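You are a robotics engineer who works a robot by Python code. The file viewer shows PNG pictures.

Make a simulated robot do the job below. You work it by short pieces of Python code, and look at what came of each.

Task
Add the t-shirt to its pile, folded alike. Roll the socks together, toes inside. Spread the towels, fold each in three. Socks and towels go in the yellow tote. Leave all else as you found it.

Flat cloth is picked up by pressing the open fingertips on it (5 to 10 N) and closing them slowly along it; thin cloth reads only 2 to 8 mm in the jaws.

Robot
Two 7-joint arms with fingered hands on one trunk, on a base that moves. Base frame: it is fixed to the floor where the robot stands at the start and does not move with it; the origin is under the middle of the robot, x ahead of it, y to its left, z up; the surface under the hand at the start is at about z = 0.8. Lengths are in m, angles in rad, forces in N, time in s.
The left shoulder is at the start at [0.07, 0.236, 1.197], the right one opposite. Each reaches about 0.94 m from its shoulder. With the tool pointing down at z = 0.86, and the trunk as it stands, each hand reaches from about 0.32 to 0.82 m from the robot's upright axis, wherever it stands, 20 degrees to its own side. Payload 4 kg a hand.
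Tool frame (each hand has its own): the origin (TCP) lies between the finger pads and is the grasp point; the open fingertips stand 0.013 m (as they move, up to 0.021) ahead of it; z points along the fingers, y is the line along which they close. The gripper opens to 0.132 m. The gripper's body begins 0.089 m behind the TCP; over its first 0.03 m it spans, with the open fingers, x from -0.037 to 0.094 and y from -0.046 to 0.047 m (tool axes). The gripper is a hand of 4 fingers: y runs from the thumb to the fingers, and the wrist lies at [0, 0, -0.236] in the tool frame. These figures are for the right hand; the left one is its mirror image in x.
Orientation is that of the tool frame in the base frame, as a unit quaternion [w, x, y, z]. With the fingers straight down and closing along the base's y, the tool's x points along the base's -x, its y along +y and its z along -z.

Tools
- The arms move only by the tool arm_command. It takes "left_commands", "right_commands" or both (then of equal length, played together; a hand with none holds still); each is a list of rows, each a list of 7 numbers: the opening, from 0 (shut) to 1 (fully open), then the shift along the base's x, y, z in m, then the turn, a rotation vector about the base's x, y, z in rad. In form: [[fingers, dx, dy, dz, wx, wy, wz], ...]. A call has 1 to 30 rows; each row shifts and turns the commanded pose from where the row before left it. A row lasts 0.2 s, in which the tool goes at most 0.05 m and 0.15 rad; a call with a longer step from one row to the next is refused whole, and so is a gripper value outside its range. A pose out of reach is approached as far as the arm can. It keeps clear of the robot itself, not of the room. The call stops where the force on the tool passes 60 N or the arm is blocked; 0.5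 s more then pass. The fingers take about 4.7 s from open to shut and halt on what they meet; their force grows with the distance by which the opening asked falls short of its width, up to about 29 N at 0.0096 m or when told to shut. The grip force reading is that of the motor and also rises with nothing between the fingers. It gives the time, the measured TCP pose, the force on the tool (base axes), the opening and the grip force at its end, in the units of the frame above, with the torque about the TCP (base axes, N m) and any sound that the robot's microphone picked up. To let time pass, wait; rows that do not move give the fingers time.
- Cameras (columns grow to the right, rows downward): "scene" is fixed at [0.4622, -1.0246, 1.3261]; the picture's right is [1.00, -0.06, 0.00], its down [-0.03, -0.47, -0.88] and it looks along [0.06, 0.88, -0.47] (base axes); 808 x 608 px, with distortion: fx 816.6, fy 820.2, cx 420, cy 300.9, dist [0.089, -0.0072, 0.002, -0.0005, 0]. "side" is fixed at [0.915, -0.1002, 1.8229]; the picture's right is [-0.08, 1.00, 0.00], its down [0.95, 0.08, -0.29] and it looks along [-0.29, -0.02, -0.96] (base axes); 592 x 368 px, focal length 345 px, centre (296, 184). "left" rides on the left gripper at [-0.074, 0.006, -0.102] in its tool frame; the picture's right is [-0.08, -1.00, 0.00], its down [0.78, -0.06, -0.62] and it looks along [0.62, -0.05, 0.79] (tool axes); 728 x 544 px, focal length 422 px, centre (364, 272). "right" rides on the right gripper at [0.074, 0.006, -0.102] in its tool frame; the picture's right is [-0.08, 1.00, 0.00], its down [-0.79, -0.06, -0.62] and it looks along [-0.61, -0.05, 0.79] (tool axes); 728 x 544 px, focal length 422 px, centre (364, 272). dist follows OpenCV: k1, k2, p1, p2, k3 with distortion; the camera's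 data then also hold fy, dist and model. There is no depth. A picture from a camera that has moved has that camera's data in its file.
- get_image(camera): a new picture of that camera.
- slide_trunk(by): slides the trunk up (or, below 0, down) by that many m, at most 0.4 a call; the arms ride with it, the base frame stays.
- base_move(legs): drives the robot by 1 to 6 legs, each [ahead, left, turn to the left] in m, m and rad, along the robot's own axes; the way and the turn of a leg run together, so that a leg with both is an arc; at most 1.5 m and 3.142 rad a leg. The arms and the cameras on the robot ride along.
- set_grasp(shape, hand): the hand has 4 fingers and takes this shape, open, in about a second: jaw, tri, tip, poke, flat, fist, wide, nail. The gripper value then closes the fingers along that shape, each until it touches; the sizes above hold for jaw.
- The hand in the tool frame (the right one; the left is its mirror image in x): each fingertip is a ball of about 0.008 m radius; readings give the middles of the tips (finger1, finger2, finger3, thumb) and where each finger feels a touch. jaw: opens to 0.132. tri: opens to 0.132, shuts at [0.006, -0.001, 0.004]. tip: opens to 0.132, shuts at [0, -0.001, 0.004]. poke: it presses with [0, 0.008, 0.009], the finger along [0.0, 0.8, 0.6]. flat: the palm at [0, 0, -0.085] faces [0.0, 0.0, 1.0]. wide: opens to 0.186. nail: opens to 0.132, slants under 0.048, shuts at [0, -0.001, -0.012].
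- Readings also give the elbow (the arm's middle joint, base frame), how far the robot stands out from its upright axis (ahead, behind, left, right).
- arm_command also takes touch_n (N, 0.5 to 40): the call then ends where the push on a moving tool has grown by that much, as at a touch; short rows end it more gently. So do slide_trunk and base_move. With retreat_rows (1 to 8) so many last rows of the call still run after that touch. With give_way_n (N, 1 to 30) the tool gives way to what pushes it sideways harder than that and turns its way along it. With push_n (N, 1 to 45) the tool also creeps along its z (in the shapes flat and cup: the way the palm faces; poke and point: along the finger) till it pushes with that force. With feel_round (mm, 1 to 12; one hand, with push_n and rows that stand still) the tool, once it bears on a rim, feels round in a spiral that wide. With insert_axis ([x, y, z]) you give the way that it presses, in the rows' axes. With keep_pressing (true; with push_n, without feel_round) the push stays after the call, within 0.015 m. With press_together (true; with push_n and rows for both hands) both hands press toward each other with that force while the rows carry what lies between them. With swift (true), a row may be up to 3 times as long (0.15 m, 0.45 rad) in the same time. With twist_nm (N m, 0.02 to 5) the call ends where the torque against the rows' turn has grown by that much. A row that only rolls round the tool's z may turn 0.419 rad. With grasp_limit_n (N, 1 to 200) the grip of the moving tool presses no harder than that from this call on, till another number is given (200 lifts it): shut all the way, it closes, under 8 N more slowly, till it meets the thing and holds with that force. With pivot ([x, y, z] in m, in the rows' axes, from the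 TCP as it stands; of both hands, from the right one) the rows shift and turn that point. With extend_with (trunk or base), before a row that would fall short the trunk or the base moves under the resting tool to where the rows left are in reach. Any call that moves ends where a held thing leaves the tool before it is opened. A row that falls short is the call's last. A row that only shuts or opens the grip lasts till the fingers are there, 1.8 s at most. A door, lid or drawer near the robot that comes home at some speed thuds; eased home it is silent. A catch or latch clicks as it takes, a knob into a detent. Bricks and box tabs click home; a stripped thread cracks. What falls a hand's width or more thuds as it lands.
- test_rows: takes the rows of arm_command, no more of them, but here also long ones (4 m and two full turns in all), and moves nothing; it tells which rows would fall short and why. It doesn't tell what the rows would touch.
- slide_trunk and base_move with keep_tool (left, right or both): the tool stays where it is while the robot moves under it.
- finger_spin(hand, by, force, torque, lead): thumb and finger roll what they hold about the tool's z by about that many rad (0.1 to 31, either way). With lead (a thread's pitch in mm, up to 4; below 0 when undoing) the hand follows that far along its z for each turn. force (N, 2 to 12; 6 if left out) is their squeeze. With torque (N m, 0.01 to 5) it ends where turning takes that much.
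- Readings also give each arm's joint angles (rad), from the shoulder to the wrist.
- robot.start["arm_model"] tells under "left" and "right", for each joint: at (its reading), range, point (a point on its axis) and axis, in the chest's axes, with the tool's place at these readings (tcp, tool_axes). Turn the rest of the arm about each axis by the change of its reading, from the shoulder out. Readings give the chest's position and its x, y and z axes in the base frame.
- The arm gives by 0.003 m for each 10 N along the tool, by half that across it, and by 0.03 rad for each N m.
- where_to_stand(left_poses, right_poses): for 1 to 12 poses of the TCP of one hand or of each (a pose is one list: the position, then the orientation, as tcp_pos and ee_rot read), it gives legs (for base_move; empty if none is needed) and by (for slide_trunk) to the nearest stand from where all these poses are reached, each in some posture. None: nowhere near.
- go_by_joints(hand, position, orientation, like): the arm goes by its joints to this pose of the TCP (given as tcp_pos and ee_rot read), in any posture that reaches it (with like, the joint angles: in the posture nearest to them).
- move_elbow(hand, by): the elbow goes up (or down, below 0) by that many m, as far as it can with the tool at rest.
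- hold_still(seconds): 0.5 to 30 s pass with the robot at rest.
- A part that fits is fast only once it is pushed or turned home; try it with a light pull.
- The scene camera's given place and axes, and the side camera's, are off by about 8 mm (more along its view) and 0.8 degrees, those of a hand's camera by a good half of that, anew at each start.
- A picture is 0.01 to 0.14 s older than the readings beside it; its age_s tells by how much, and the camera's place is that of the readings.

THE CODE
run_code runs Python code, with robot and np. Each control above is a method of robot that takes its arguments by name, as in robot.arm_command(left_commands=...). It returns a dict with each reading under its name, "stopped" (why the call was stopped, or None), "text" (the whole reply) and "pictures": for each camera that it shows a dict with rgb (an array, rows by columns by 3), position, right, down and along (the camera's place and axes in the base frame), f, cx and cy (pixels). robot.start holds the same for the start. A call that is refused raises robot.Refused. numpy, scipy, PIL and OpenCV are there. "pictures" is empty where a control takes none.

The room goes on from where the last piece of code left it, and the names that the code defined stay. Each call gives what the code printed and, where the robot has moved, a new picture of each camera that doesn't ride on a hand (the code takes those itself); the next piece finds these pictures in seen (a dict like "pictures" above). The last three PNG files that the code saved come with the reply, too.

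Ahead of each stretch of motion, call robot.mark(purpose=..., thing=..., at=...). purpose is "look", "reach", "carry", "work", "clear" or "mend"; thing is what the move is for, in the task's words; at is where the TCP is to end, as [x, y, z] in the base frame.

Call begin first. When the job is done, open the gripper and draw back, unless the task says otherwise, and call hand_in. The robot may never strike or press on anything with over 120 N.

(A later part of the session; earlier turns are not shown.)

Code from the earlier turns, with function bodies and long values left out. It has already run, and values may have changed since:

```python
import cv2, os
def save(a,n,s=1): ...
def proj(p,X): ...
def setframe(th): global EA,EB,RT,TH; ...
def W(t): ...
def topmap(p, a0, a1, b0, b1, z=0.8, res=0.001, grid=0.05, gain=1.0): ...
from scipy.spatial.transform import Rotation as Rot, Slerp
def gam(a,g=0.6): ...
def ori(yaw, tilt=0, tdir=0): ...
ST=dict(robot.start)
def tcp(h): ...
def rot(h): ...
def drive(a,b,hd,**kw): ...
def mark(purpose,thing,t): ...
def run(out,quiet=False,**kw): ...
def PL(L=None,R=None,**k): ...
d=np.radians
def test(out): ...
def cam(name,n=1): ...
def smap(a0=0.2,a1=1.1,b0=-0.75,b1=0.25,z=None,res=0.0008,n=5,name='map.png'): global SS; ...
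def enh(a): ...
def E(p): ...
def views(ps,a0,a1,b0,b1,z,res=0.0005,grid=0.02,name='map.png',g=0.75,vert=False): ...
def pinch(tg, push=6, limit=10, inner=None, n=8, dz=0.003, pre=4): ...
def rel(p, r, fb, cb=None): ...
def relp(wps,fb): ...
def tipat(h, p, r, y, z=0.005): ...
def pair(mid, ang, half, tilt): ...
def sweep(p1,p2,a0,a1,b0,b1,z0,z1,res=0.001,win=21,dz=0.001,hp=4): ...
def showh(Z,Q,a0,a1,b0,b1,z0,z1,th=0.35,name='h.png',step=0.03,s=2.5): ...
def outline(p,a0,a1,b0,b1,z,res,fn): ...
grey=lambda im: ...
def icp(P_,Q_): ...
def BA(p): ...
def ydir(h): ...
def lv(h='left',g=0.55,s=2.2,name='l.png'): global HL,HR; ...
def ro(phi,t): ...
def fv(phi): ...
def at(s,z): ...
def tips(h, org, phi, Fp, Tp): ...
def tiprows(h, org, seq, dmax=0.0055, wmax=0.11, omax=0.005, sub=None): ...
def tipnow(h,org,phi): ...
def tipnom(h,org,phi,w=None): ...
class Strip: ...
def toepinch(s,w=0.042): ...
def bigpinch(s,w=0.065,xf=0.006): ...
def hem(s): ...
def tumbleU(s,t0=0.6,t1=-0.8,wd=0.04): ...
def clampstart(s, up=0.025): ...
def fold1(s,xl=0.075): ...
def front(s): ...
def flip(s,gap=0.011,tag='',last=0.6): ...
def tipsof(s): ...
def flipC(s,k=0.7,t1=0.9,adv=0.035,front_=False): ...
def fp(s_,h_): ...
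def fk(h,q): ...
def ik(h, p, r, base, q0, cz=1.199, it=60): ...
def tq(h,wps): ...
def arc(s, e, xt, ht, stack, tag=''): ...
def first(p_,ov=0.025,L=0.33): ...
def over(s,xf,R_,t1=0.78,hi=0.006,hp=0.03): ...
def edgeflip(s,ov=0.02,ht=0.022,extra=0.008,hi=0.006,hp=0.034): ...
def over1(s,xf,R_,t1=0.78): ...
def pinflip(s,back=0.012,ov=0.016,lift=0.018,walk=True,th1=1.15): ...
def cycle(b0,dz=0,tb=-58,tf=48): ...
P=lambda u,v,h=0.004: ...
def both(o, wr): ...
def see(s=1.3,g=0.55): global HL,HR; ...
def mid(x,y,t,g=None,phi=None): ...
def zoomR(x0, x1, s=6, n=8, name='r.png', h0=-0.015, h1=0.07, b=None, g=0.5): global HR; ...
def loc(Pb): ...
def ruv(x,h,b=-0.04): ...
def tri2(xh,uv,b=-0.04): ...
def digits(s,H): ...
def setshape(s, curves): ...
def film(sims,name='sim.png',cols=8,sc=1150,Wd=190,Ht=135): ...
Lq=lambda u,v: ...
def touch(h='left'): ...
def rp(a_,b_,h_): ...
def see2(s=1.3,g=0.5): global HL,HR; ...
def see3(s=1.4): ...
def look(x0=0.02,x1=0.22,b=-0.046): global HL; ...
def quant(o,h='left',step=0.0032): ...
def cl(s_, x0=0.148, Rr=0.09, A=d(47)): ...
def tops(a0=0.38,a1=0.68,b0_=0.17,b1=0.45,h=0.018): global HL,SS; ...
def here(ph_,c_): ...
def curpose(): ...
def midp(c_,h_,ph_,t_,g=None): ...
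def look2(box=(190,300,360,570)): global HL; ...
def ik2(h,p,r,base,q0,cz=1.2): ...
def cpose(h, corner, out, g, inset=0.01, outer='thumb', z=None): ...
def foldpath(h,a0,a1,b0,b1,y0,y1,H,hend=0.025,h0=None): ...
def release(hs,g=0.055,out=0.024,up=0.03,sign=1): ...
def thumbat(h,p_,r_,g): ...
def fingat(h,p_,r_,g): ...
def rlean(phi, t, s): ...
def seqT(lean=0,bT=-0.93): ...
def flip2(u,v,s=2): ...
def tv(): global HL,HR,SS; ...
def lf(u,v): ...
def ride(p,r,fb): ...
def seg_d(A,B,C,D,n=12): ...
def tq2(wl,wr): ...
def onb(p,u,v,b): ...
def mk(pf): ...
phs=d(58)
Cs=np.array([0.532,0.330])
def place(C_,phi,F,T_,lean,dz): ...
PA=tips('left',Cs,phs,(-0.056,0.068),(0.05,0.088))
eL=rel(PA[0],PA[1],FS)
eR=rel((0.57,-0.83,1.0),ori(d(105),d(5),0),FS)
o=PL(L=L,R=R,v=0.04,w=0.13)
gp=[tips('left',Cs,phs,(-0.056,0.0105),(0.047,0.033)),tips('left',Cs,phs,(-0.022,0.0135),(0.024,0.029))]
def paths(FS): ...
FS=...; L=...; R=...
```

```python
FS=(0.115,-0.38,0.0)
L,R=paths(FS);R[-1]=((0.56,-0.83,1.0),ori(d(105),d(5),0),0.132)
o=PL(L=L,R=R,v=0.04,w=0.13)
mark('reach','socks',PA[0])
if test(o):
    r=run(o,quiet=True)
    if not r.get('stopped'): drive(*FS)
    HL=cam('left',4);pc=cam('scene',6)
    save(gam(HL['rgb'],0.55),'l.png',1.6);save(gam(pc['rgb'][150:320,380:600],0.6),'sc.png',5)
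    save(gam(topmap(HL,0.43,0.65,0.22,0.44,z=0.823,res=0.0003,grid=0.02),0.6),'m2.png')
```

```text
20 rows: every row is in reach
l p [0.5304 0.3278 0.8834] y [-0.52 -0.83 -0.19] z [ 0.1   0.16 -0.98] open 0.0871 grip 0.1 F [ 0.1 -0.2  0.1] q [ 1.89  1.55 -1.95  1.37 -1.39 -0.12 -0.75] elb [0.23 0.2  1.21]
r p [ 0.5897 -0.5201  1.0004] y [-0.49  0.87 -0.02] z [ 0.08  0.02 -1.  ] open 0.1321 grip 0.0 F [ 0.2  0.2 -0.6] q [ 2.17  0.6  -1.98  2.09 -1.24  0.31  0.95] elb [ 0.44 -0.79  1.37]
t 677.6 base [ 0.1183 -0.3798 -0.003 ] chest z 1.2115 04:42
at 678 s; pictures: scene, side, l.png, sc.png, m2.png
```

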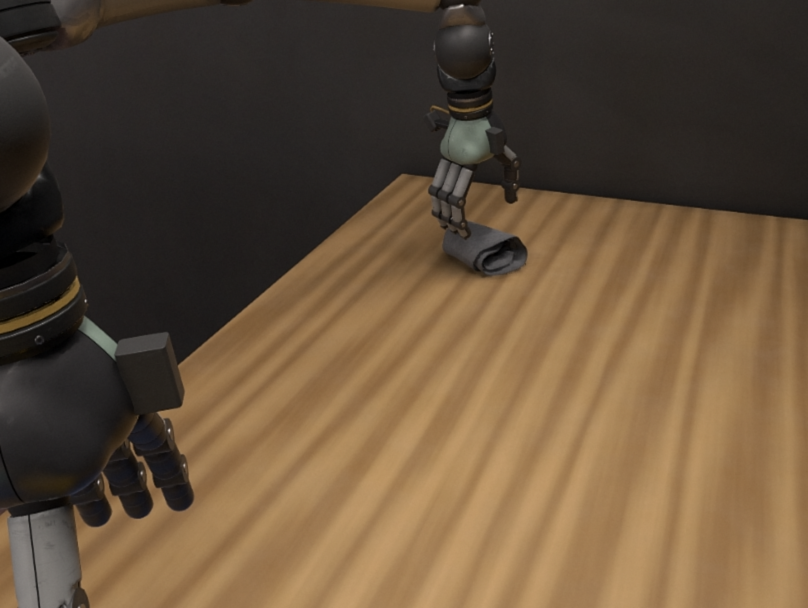

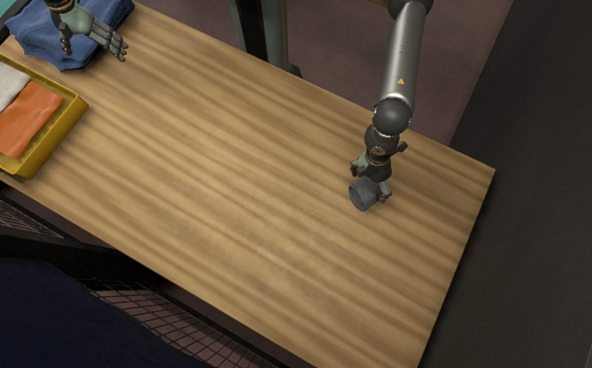

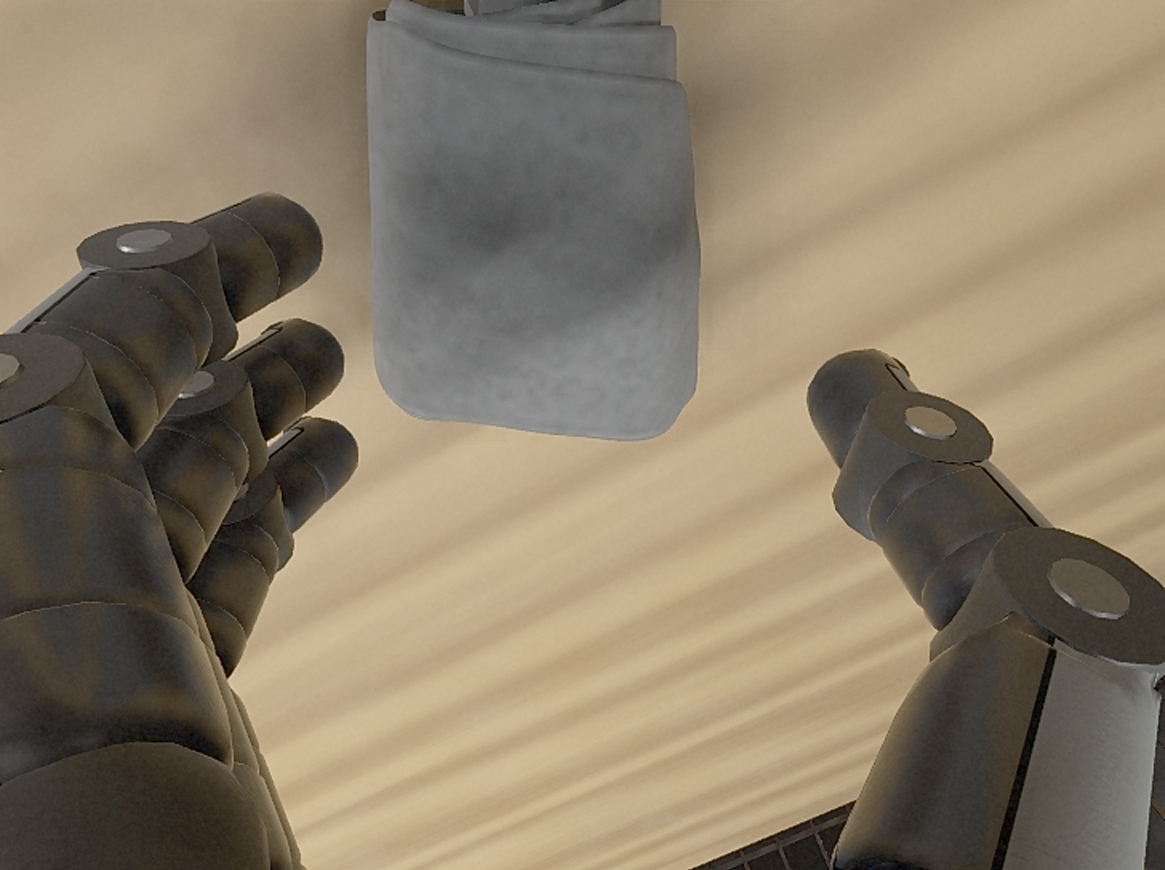

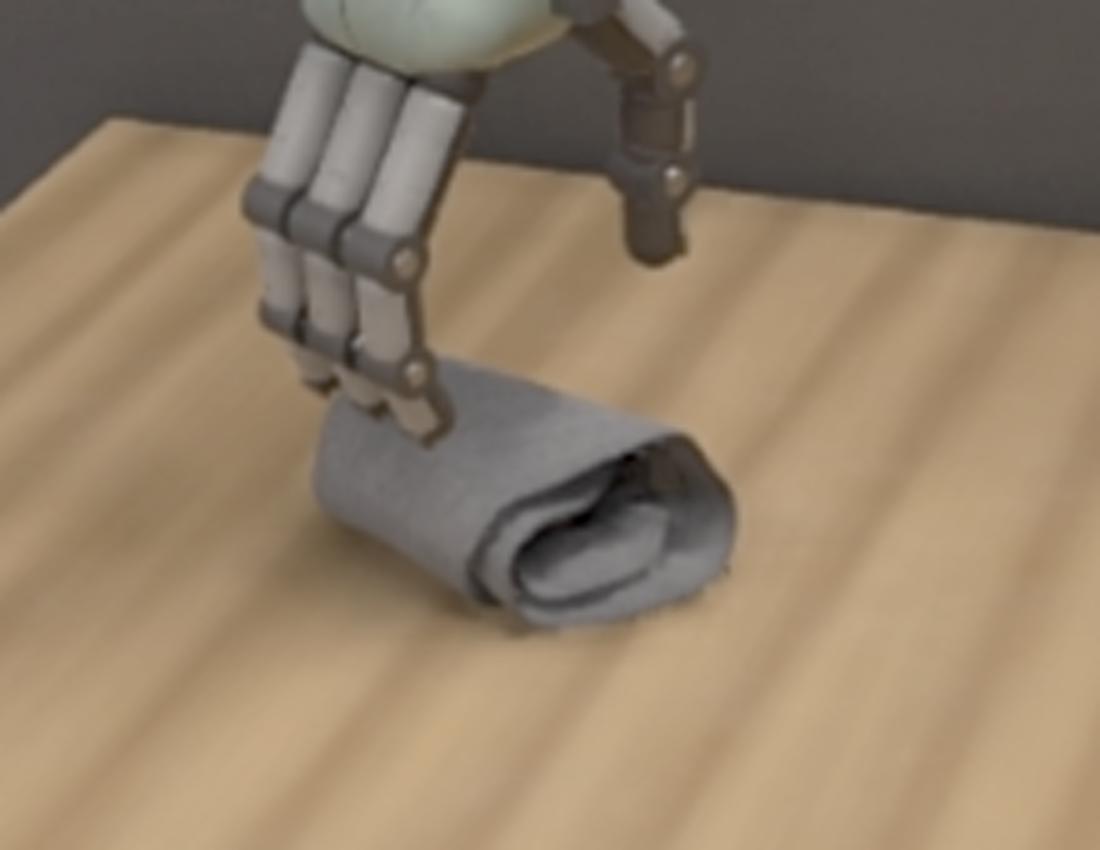

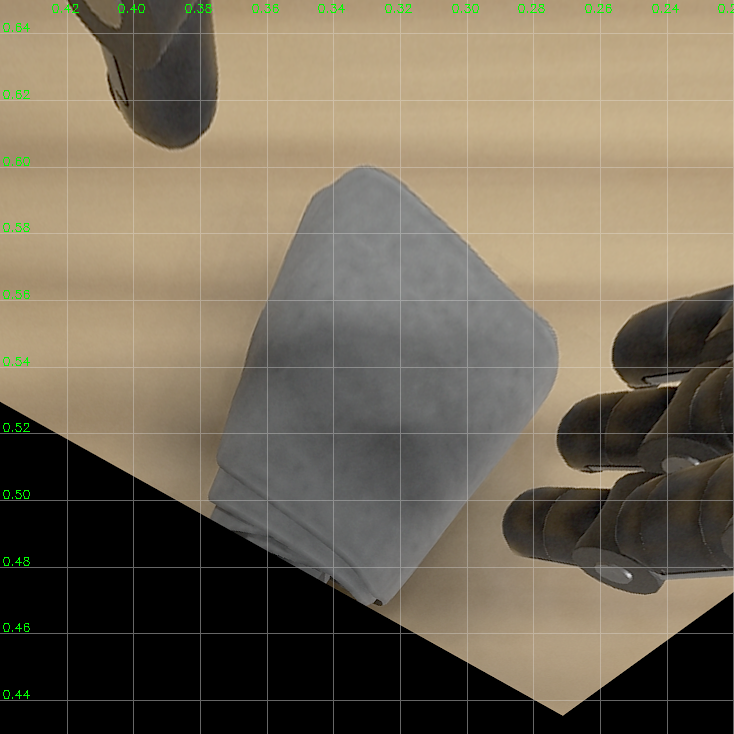

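```python
ph=d(57);C=np.array([0.527,0.329])
seq=[curpose(),(ph,(-0.056,0.0105),(0.051,0.033),C),(ph,(-0.027,0.0115),(0.033,0.030),C),(ph,(-0.021,0.013),(0.025,0.028),C)]
o=quant(tiprows('left',C,seq,dmax=0.009,omax=0.0055))
mark('reach','socks',tips('left',C,*seq[-1][:3])[0])
if test(o):
    r=run(o,grasp_limit_n=12)
    print(tipnow('left',C,ph))
    HL=cam('left',3);p1_=cam('scene',4)
    save(gam(HL['rgb'][0:420,100:640],0.55),'l.png',2);save(gam(p1_['rgb'][170:300,400:570],0.6),'sc.png',6)
```

```text
19 rows: every row is in reach
l p [0.5273 0.3268 0.8292] y [-0.52 -0.8  -0.31] z [ 0.17  0.26 -0.95] open 0.0333 grip 10.7 F [ 0.2 -0.2  0.5] q [ 1.76  1.62 -2.    1.52 -1.12 -0.25 -0.7 ] elb [0.2 0.2 1.2]
r p [ 0.59   -0.522   0.9999] y [-0.49  0.87 -0.02] z [ 0.08  0.02 -1.  ] open 0.1321 grip 0.1 F [ 0.1  0.1 -0.4] q [ 2.17  0.6  -1.98  2.09 -1.24  0.31  0.95] elb [ 0.44 -0.79  1.37]
t 681.8 base [ 0.1183 -0.3799 -0.003 ] chest z 1.2116 04:43
[[-0.0235  0.0126]
 [ 0.0263  0.0313]]
at 682 s; pictures: scene, side, l.png, sc.png
```

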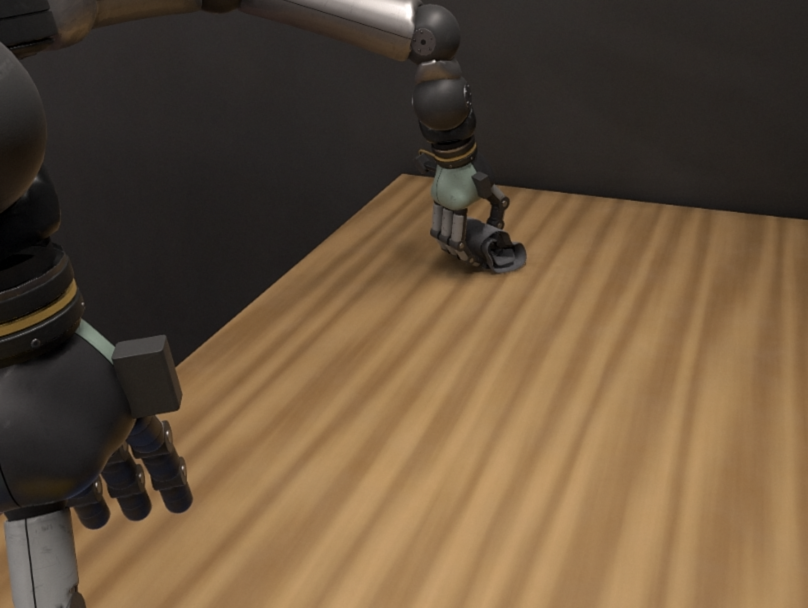

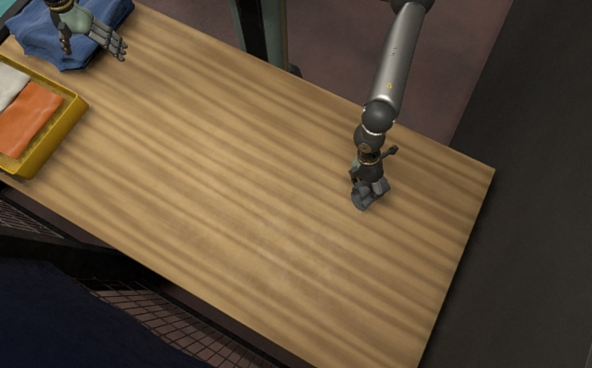

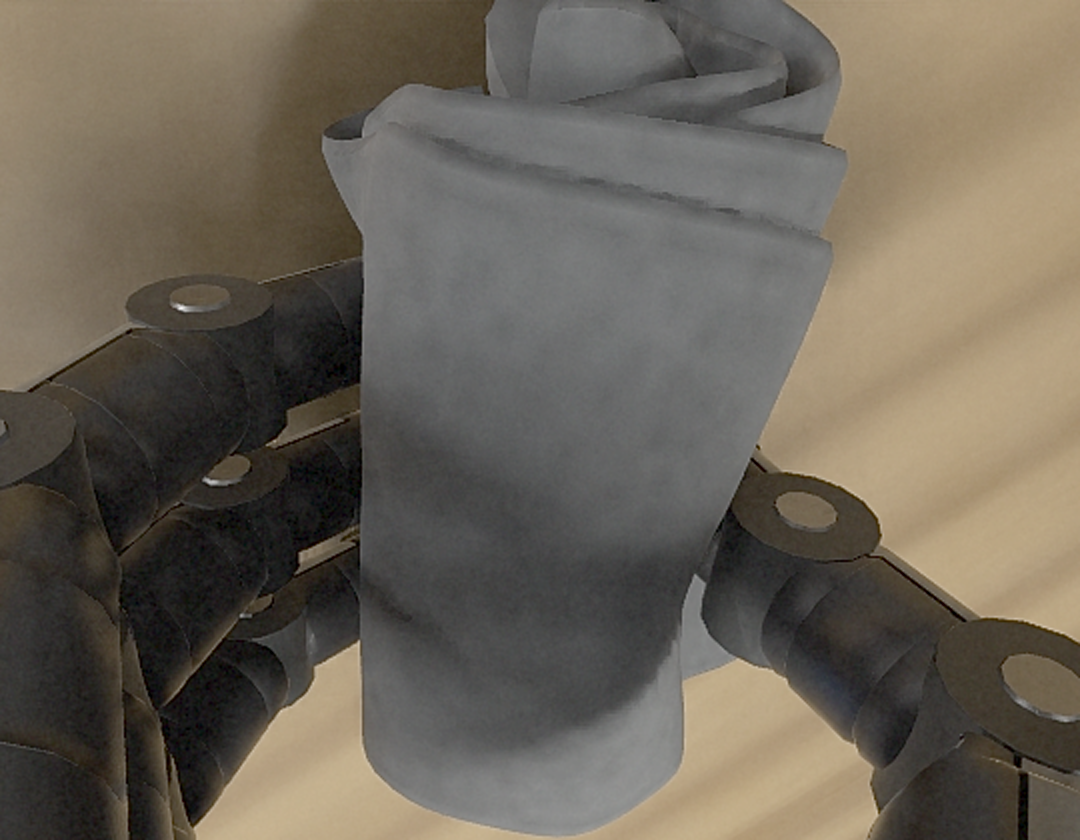

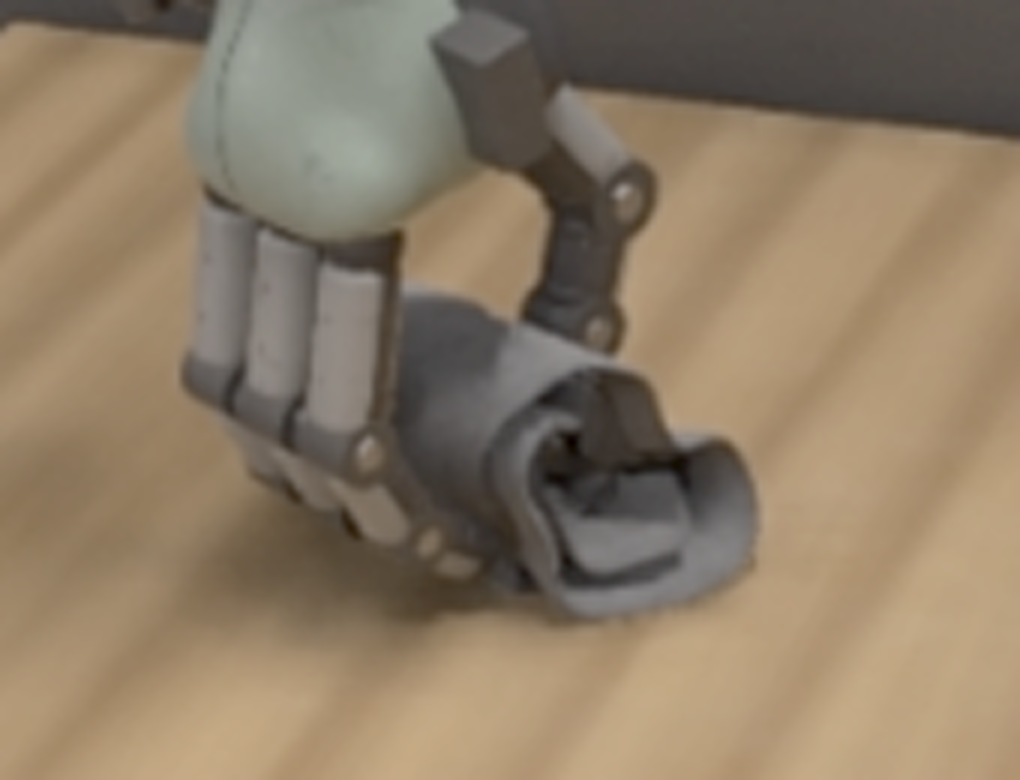

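```python
FT2=(0.136,-0.56,-0.25);Fg,Tg=(-0.021,0.013),(0.025,0.028)
CP=(0.82,-0.745)
PP=place(CP,d(-90),Fg,Tg,4,0.115);eL=rel(PP[0],PP[1],FT2);print(eL[0])
p_=tcp('left');r_=rot('left')
w1=(p_+[0,0,0.028],r_);w2=(p_+[0.02,-0.025,0.075],Rot.from_rotvec([0,0,d(-6)])*r_)
wm=((0.74,0.02,0.945),ro(d(-8),d(-18)))
o1=PL(L=[w1,w2],v=0.012);o2=PL(L=[wm,eL],v=0.034,w=0.10,start={'left':w2})
mark('carry','socks',place(CP,d(-90),Fg,Tg,4,0.019)[0])
if test({'left':o1['left']+o2['left']}):
    r=run(o1)
    HL=cam('left',2);p1_=cam('scene',3)
    save(gam(HL['rgb'][0:420,100:640],0.55),'l.png',2);save(gam(p1_['rgb'][130:280,410:600],0.6),'sc.png',6)
```

```text
[ 0.8267 -0.3918  0.943 ]
33 rows: every row is in reach
l p [0.5476 0.3024 0.9042] y [-0.6  -0.74 -0.31] z [ 0.19  0.24 -0.95] open 0.0255 grip 0.8 F [ 0.4 -0.5  0. ] q [ 1.83  1.62 -1.83  1.58 -1.36 -0.25 -0.74] elb [0.2  0.2  1.21]
r p [ 0.5899 -0.5218  0.9999] y [-0.49  0.87 -0.02] z [ 0.08  0.02 -1.  ] open 0.1321 grip 0.0 F [ 0.3  0.1 -0.4] q [ 2.17  0.6  -1.98  2.09 -1.24  0.31  0.95] elb [ 0.44 -0.79  1.37]
t 684.0 base [ 0.1183 -0.3799 -0.003 ] chest z 1.2116 04:43
at 684 s; pictures: scene, side, l.png, sc.png
```

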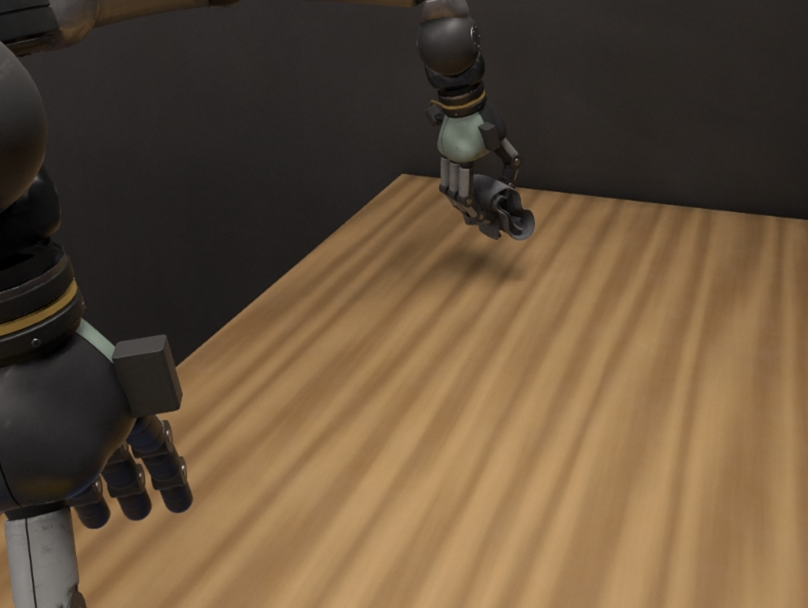

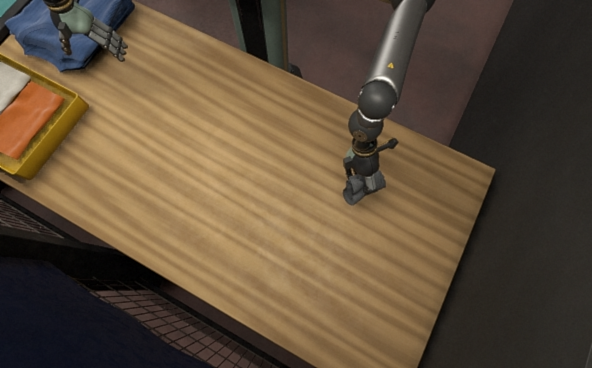

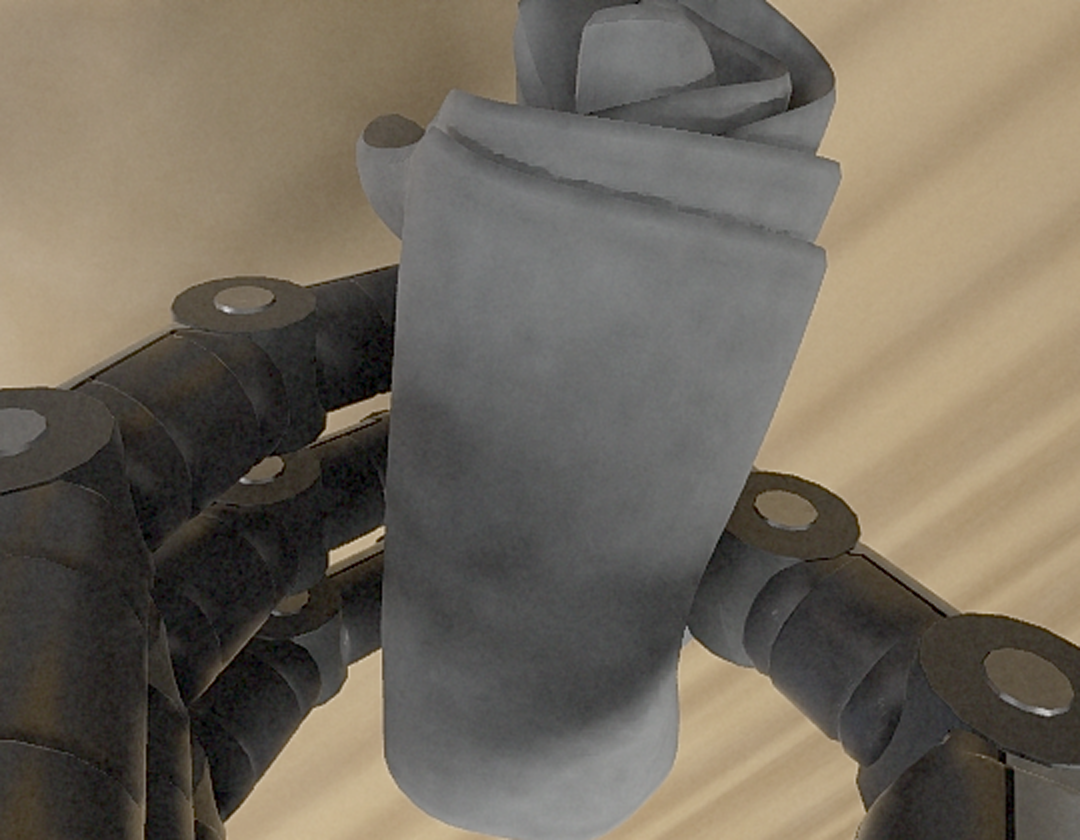

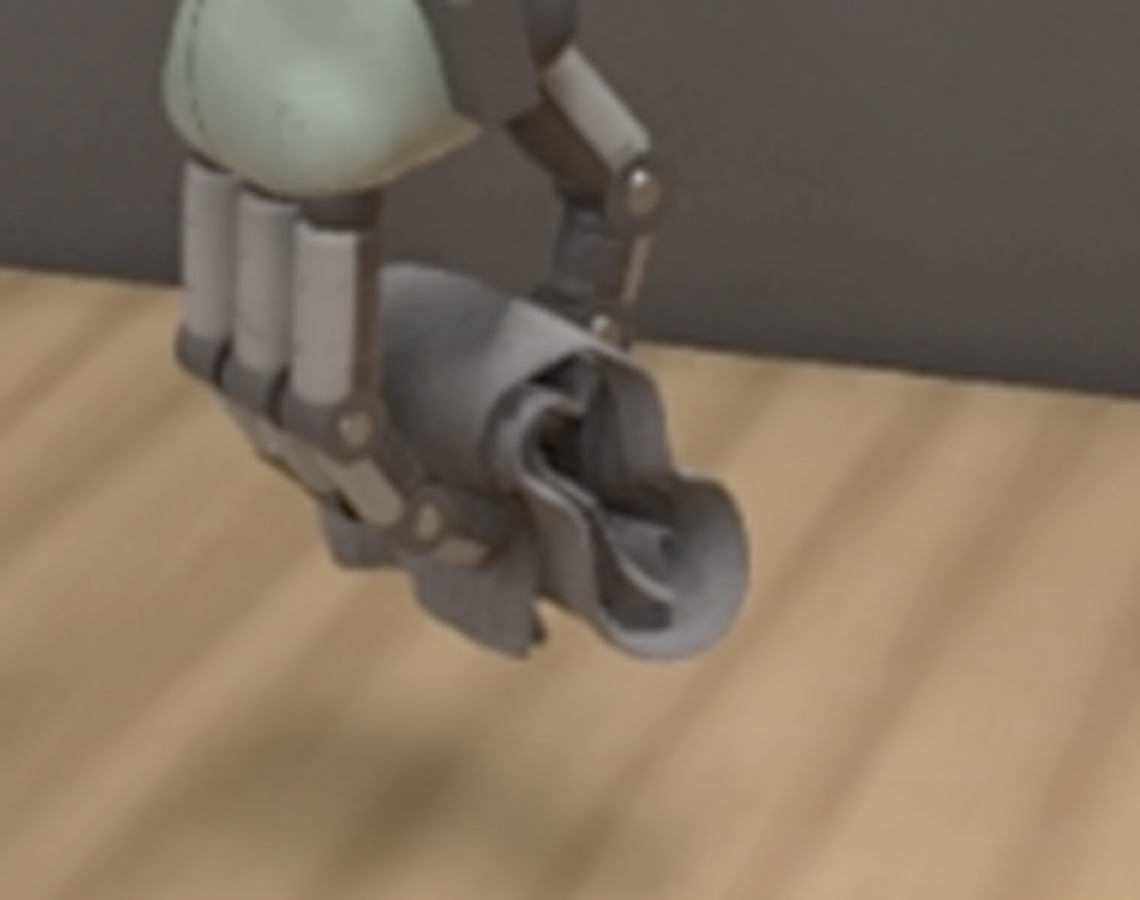

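```python
CP=(0.82,-0.775)
PP=place(CP,d(-90),Fg,Tg,5,0.128);eL=rel(PP[0],PP[1],FT2)
wm=((0.74,0.02,0.955),ro(d(-8),d(-20)),0.0215)
o=PL(L=[wm,eL+(0.0215,)],v=0.032,w=0.10)
if test(o):
    r=run(o,grasp_limit_n=8)
    p1_=cam('scene',2)
    if not r.get('stopped'): drive(*FT2)
    HL=cam('left',2);HR=cam('right',3)
    save(gam(np.hstack([HL['rgb'],HR['rgb']]),0.7),'hands.png',1.1);save(gam(p1_['rgb'][150:608,300:808],0.6),'sc.png',2)
```

```text
26 rows: every row is in reach
l p [ 0.8339 -0.421   0.9556] y [-0.21  0.93 -0.32] z [ 0.16 -0.29 -0.94] open 0.0213 grip 0.8 F [-0.2 -0.8  0. ] q [ 1.78 -0.02 -1.96  0.82 -1.06  0.47 -1.92] elb [ 0.53 -0.18  1.27]
r p [ 0.5901 -0.5236  0.9998] y [-0.49  0.87 -0.02] z [ 0.08  0.02 -1.  ] open 0.1321 grip 0.0 F [ 0.1  0.3 -0.4] q [ 2.17  0.6  -1.98  2.09 -1.25  0.31  0.96] elb [ 0.44 -0.79  1.37]
t 690.5 base [ 0.1183 -0.3799 -0.003 ] chest z 1.2112 04:44
l p [ 0.8202 -0.774   0.9557] y [ 0.02  0.95 -0.31] z [ 0.08 -0.31 -0.95] open 0.0213 grip 0.8 F [-0.5 -0.6 -0.2] q [ 1.78 -0.02 -1.96  0.8  -1.06  0.48 -1.93] elb [ 0.58 -0.47  1.27]
r p [ 0.5584 -0.8146  0.9996] y [-0.26  0.97 -0.02] z [ 0.09  0.   -1.  ] open 0.1321 grip 0.2 F [ 0.3 -0.1 -0.3] q [ 2.17  0.6  -1.98  2.09 -1.25  0.31  0.96] elb [ 0.35 -1.03  1.37]
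t 692.8 base [ 0.1351 -0.5576 -0.245 ] chest z 1.2108 04:45
at 693 s; pictures: scene, side, hands.png, sc.png
```

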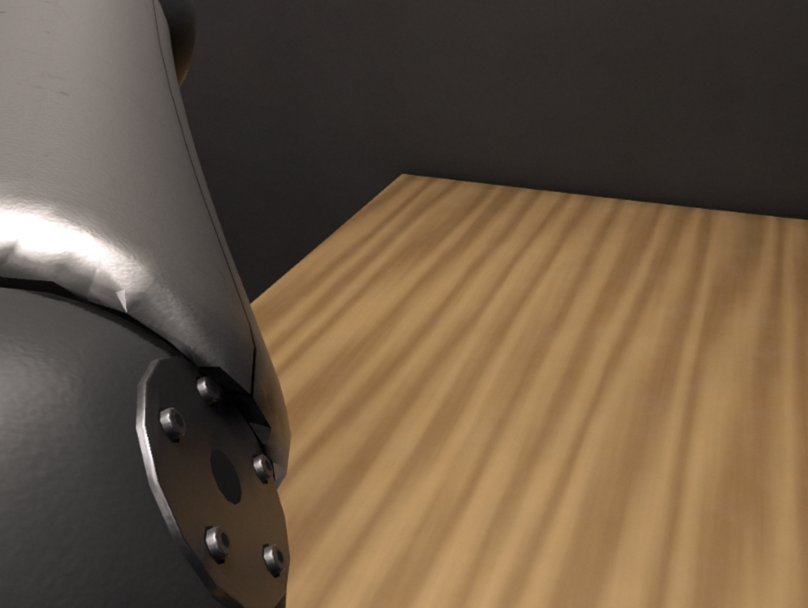

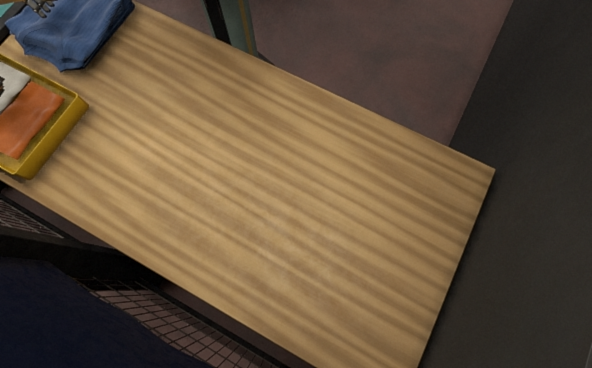

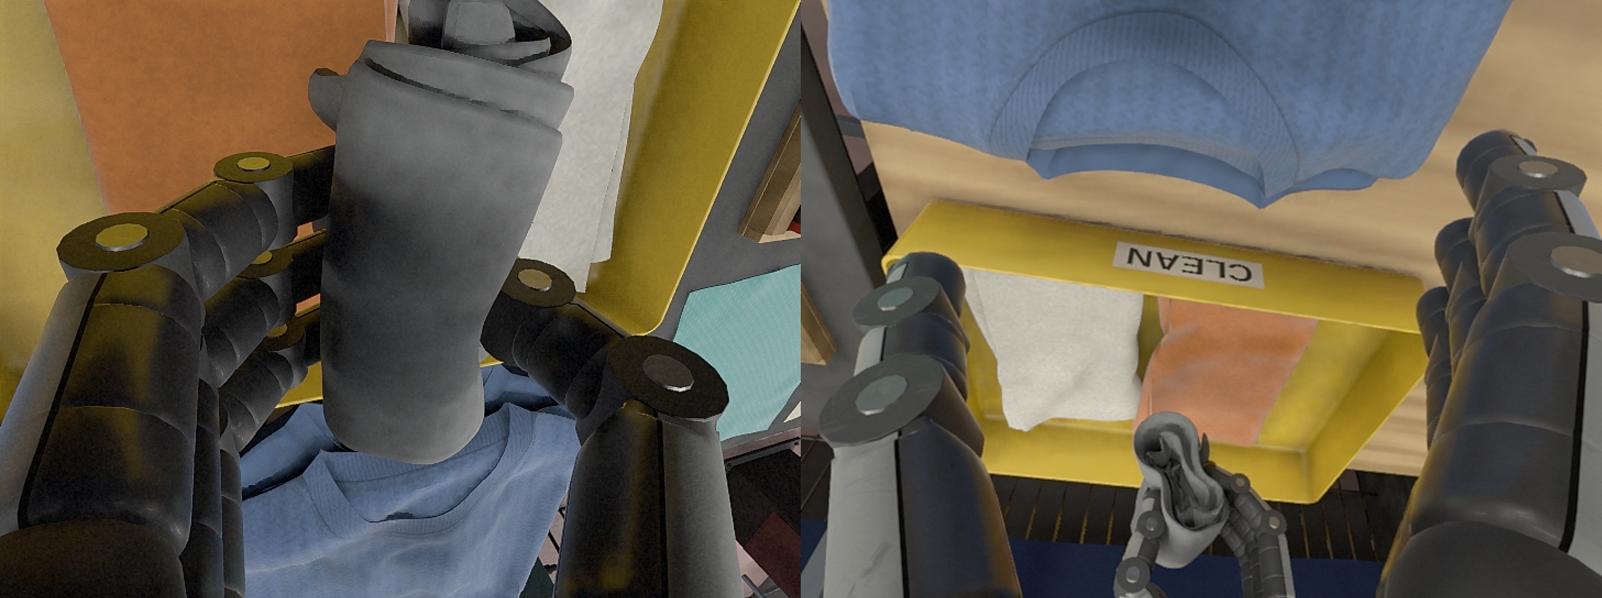

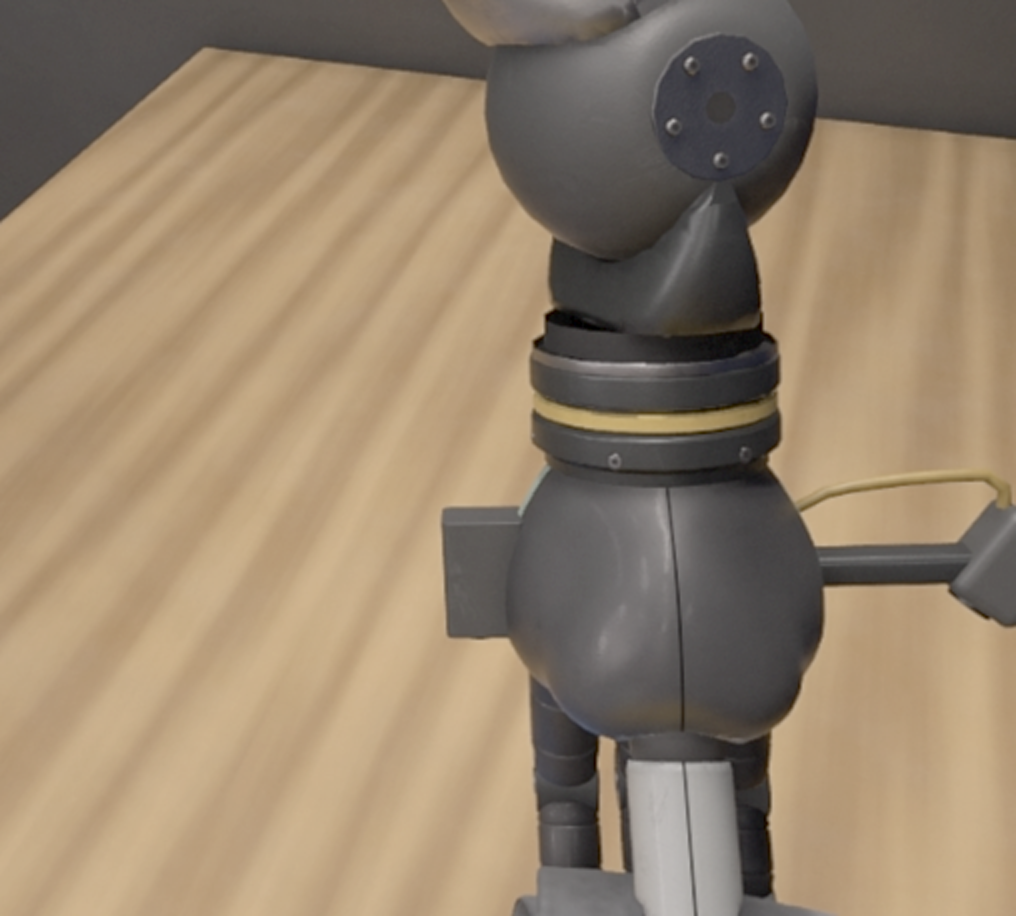

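```python
def endview(name='r.png',a_=0.765,b0=-0.86,b1=-0.62,z0=0.79,z1=1.0,res=0.00022):
    global HR
    HR=cam('right',4)
    bb=np.arange(b1,b0,-res);zz=np.arange(z1,z0,-res);B,Z=np.meshgrid(bb,zz)
    X=a_*EA+B[...,None]*EB+Z[...,None]*np.array([0,0,1.])
    uv=proj(HR,X).astype(np.float32);im=gam(cv2.remap(HR['rgb'],uv[...,0],uv[...,1],cv2.INTER_CUBIC),0.6).copy();ov=im.copy()
    for b in np.arange(np.ceil(b0/0.02)*0.02,b1,0.02):
        x=int((b1-b)/res);cv2.line(ov,(x,0),(x,im.shape[0]),(255,255,255),1)
    for z in np.arange(np.ceil(z0/0.02)*0.02,z1,0.02):
        y=int((z1-z)/res);cv2.line(ov,(0,y),(im.shape[1],y),(255,255,255),1)
    im=cv2.addWeighted(ov,0.25,im,0.75,0)
    for b in np.arange(np.ceil(b0/0.02)*0.02,b1,0.02): cv2.putText(im,'%.2f'%b,(int((b1-b)/res)-20,14),0,0.45,(0,255,0),1)
    for z in np.arange(np.ceil(z0/0.02)*0.02,z1,0.02): cv2.putText(im,'%.2f'%z,(2,int((z1-z)/res)-2),0,0.45,(0,255,0),1)
    save(im,name)
endview()
```

```text
at 693 s; pictures: r.png
```

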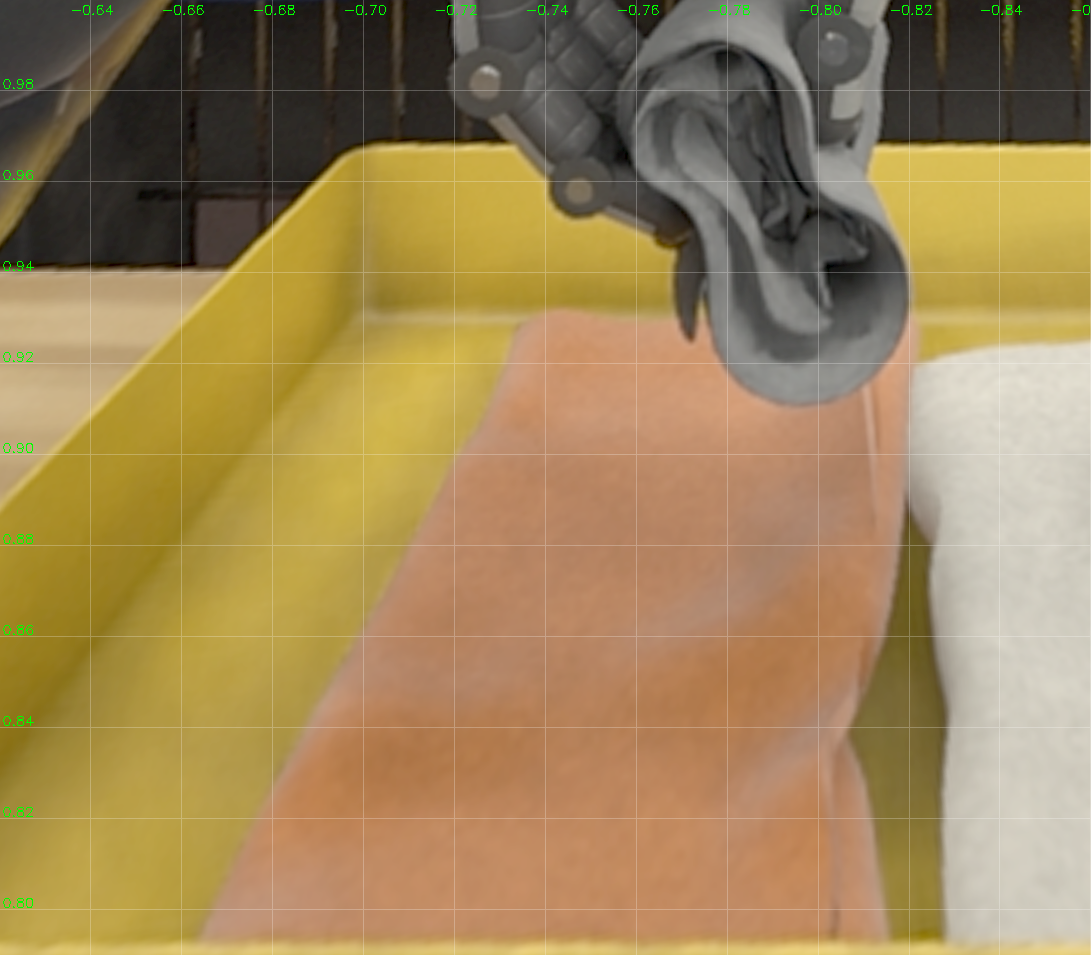

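```python
ph=d(-90);C=np.array([0.826,-0.742]);S=0.019
def TP(F,T_,C_=None): return tips('left',C if C_ is None else C_,ph,(F[0],F[1]+S),(T_[0],T_[1]+S))
g0=0.0215+0.018
def FT_(F,t,D=g0): return F,(F[0]+D*np.cos(d(t)),F[1]+D*np.sin(d(t)))
wp=[TP(*FT_((-0.006,0.062),22)),TP(*FT_((-0.008,0.036),26)),TP(*FT_((-0.016,0.023),30)),TP(*FT_((-0.023,0.0145),32))]
o1=PL(L=[w[:2] for w in wp[:2]],v=0.016,w=0.06);o2=PL(L=[w[:2] for w in wp[2:]],v=0.005,w=0.04,start={'left':wp[1][:2]})
o={'left':o1['left']+o2['left']}
mark('carry','socks',wp[-1][0])
if test(o):
    r=run(o);endview(z0=0.78,z1=0.94)
    HL=cam('left',2);save(gam(HL['rgb'],0.6),'l.png',1.3)
```

```text
14 rows: every row is in reach
l p [ 0.826  -0.7329  0.8513] y [-0.    0.85 -0.53] z [ 0.01 -0.53 -0.85] open 0.0213 grip 1.3 F [-0.6 -0.7  0.1] q [ 1.54  0.25 -1.87  0.96 -0.79  0.42 -2.01] elb [ 0.61 -0.38  1.19]
r p [ 0.5585 -0.8135  0.9998] y [-0.26  0.97 -0.02] z [ 0.09 -0.   -1.  ] open 0.1321 grip 0.1 F [ 0.3  0.  -0.3] q [ 2.17  0.6  -1.98  2.09 -1.25  0.31  0.96] elb [ 0.35 -1.03  1.37]
t 696.6 base [ 0.1352 -0.5574 -0.245 ] chest z 1.2112 04:46
at 697 s; pictures: scene, side, r.png, l.png
```

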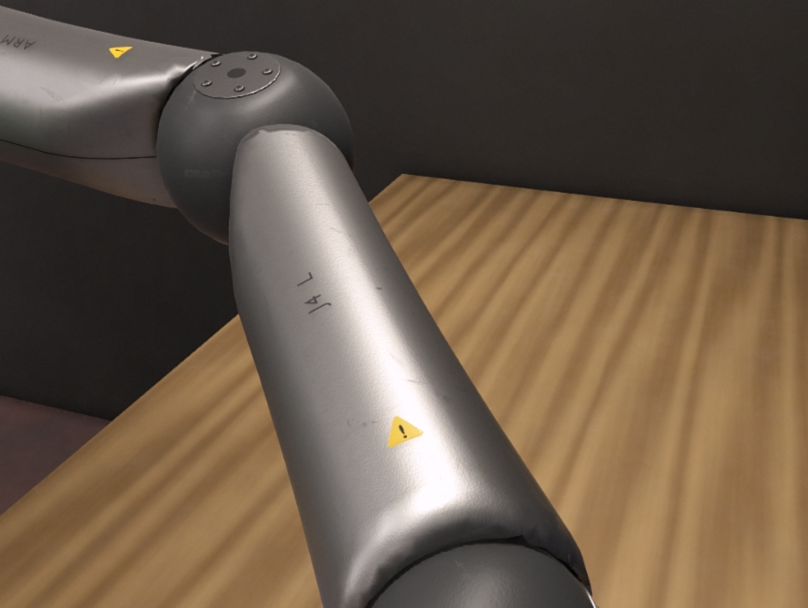

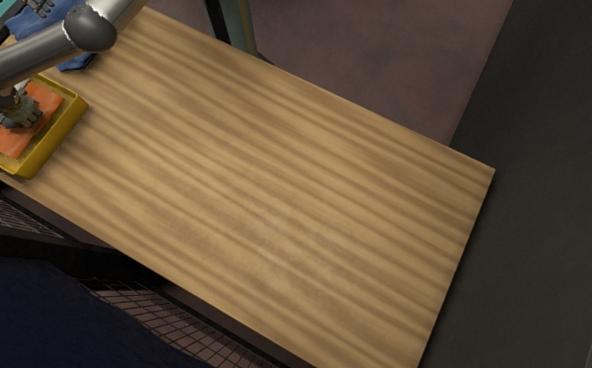

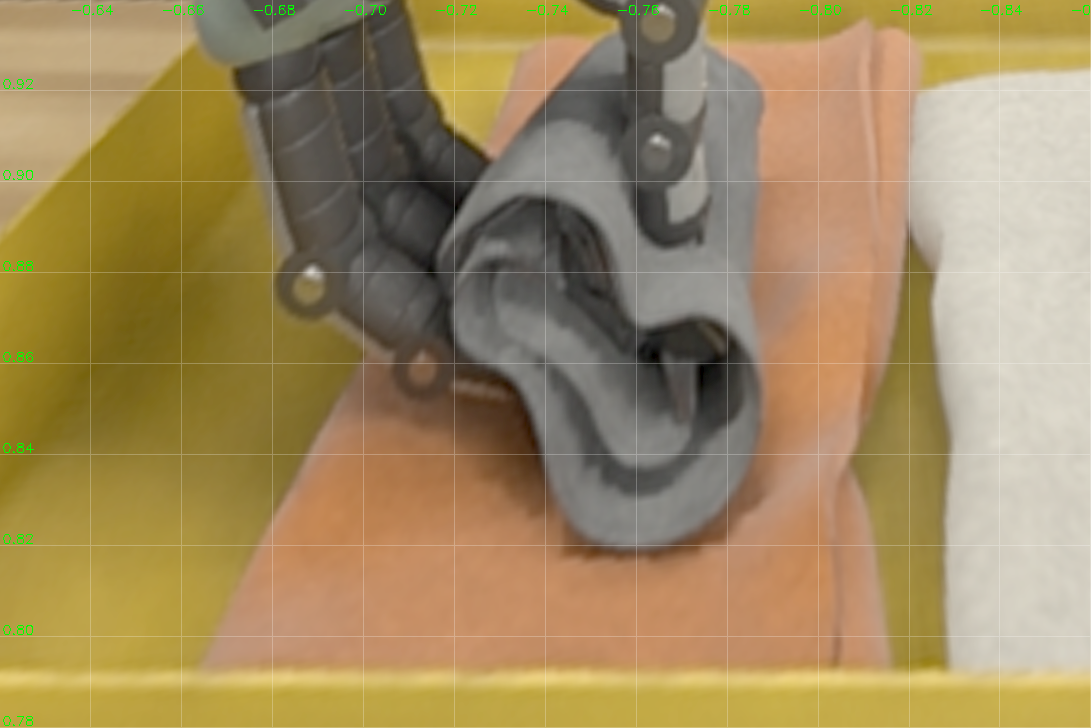

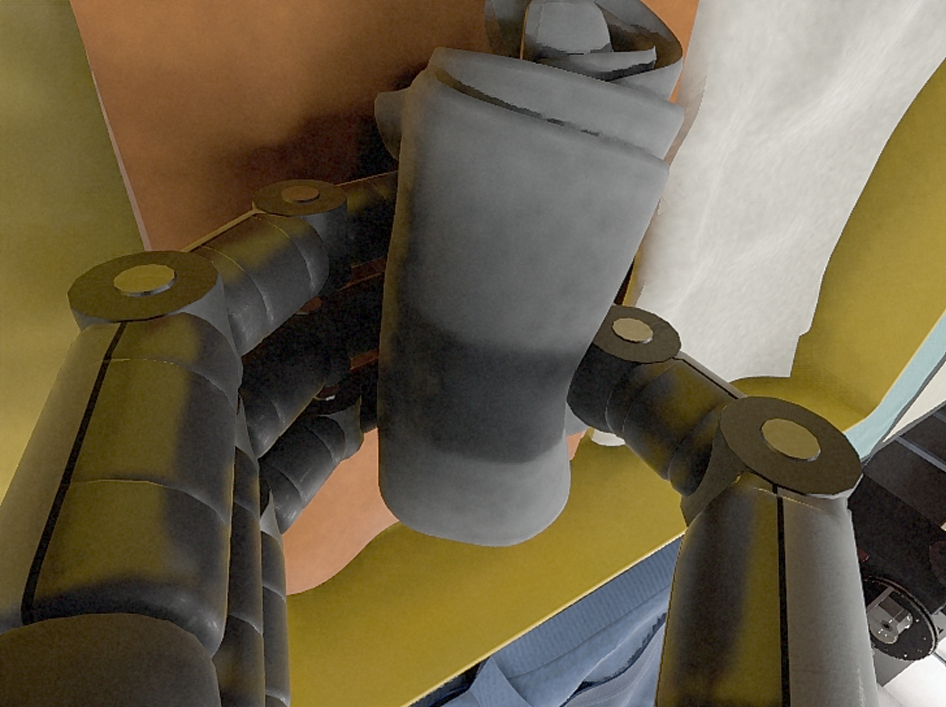

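```python
def sh(P): return (P[0],P[1]+S)
F0,T0=FT_((-0.023,0.0145),32)
seq=[(ph,sh(F0),sh(T0),C),(ph,sh((-0.033,0.014)),sh((0.009,0.043)),C),(ph,sh((-0.050,0.0145)),sh((0.012,0.056)),C),(ph,sh((-0.066,0.017)),sh((0.014,0.066)),C)]
o=quant(tiprows('left',C,seq,dmax=0.004,omax=0.0045))
mark('clear','socks',tips('left',C,*seq[-1][:3])[0])
print(tips('left',C,*seq[-1][:3])[0],tips('left',C,*seq[-1][:3])[2])
if test(o):
    r=run(o);endview(z0=0.78,z1=0.94)
    HL=cam('left',2);save(gam(HL['rgb'],0.6),'l.png',1.3)
```

```text
[ 0.826  -0.7128  0.8673] 0.07581364506296512
14 rows: every row is in reach
l p [ 0.8257 -0.7126  0.8674] y [ 0.    0.85 -0.53] z [-0.01 -0.53 -0.85] open 0.0738 grip 0.1 F [-0.9 -0.7 -0.2] q [ 1.57  0.3  -1.86  1.02 -0.82  0.43 -2.01] elb [ 0.61 -0.36  1.2 ]
r p [ 0.5585 -0.8133  0.9999] y [-0.26  0.97 -0.02] z [ 0.09 -0.   -1.  ] open 0.1321 grip 0.2 F [-0.   0.1  0.2] q [ 2.17  0.6  -1.98  2.09 -1.25  0.31  0.96] elb [ 0.35 -1.03  1.37]
t 699.9 base [ 0.1352 -0.5574 -0.245 ] chest z 1.2111 04:47
at 700 s; pictures: scene, side, r.png, l.png
```

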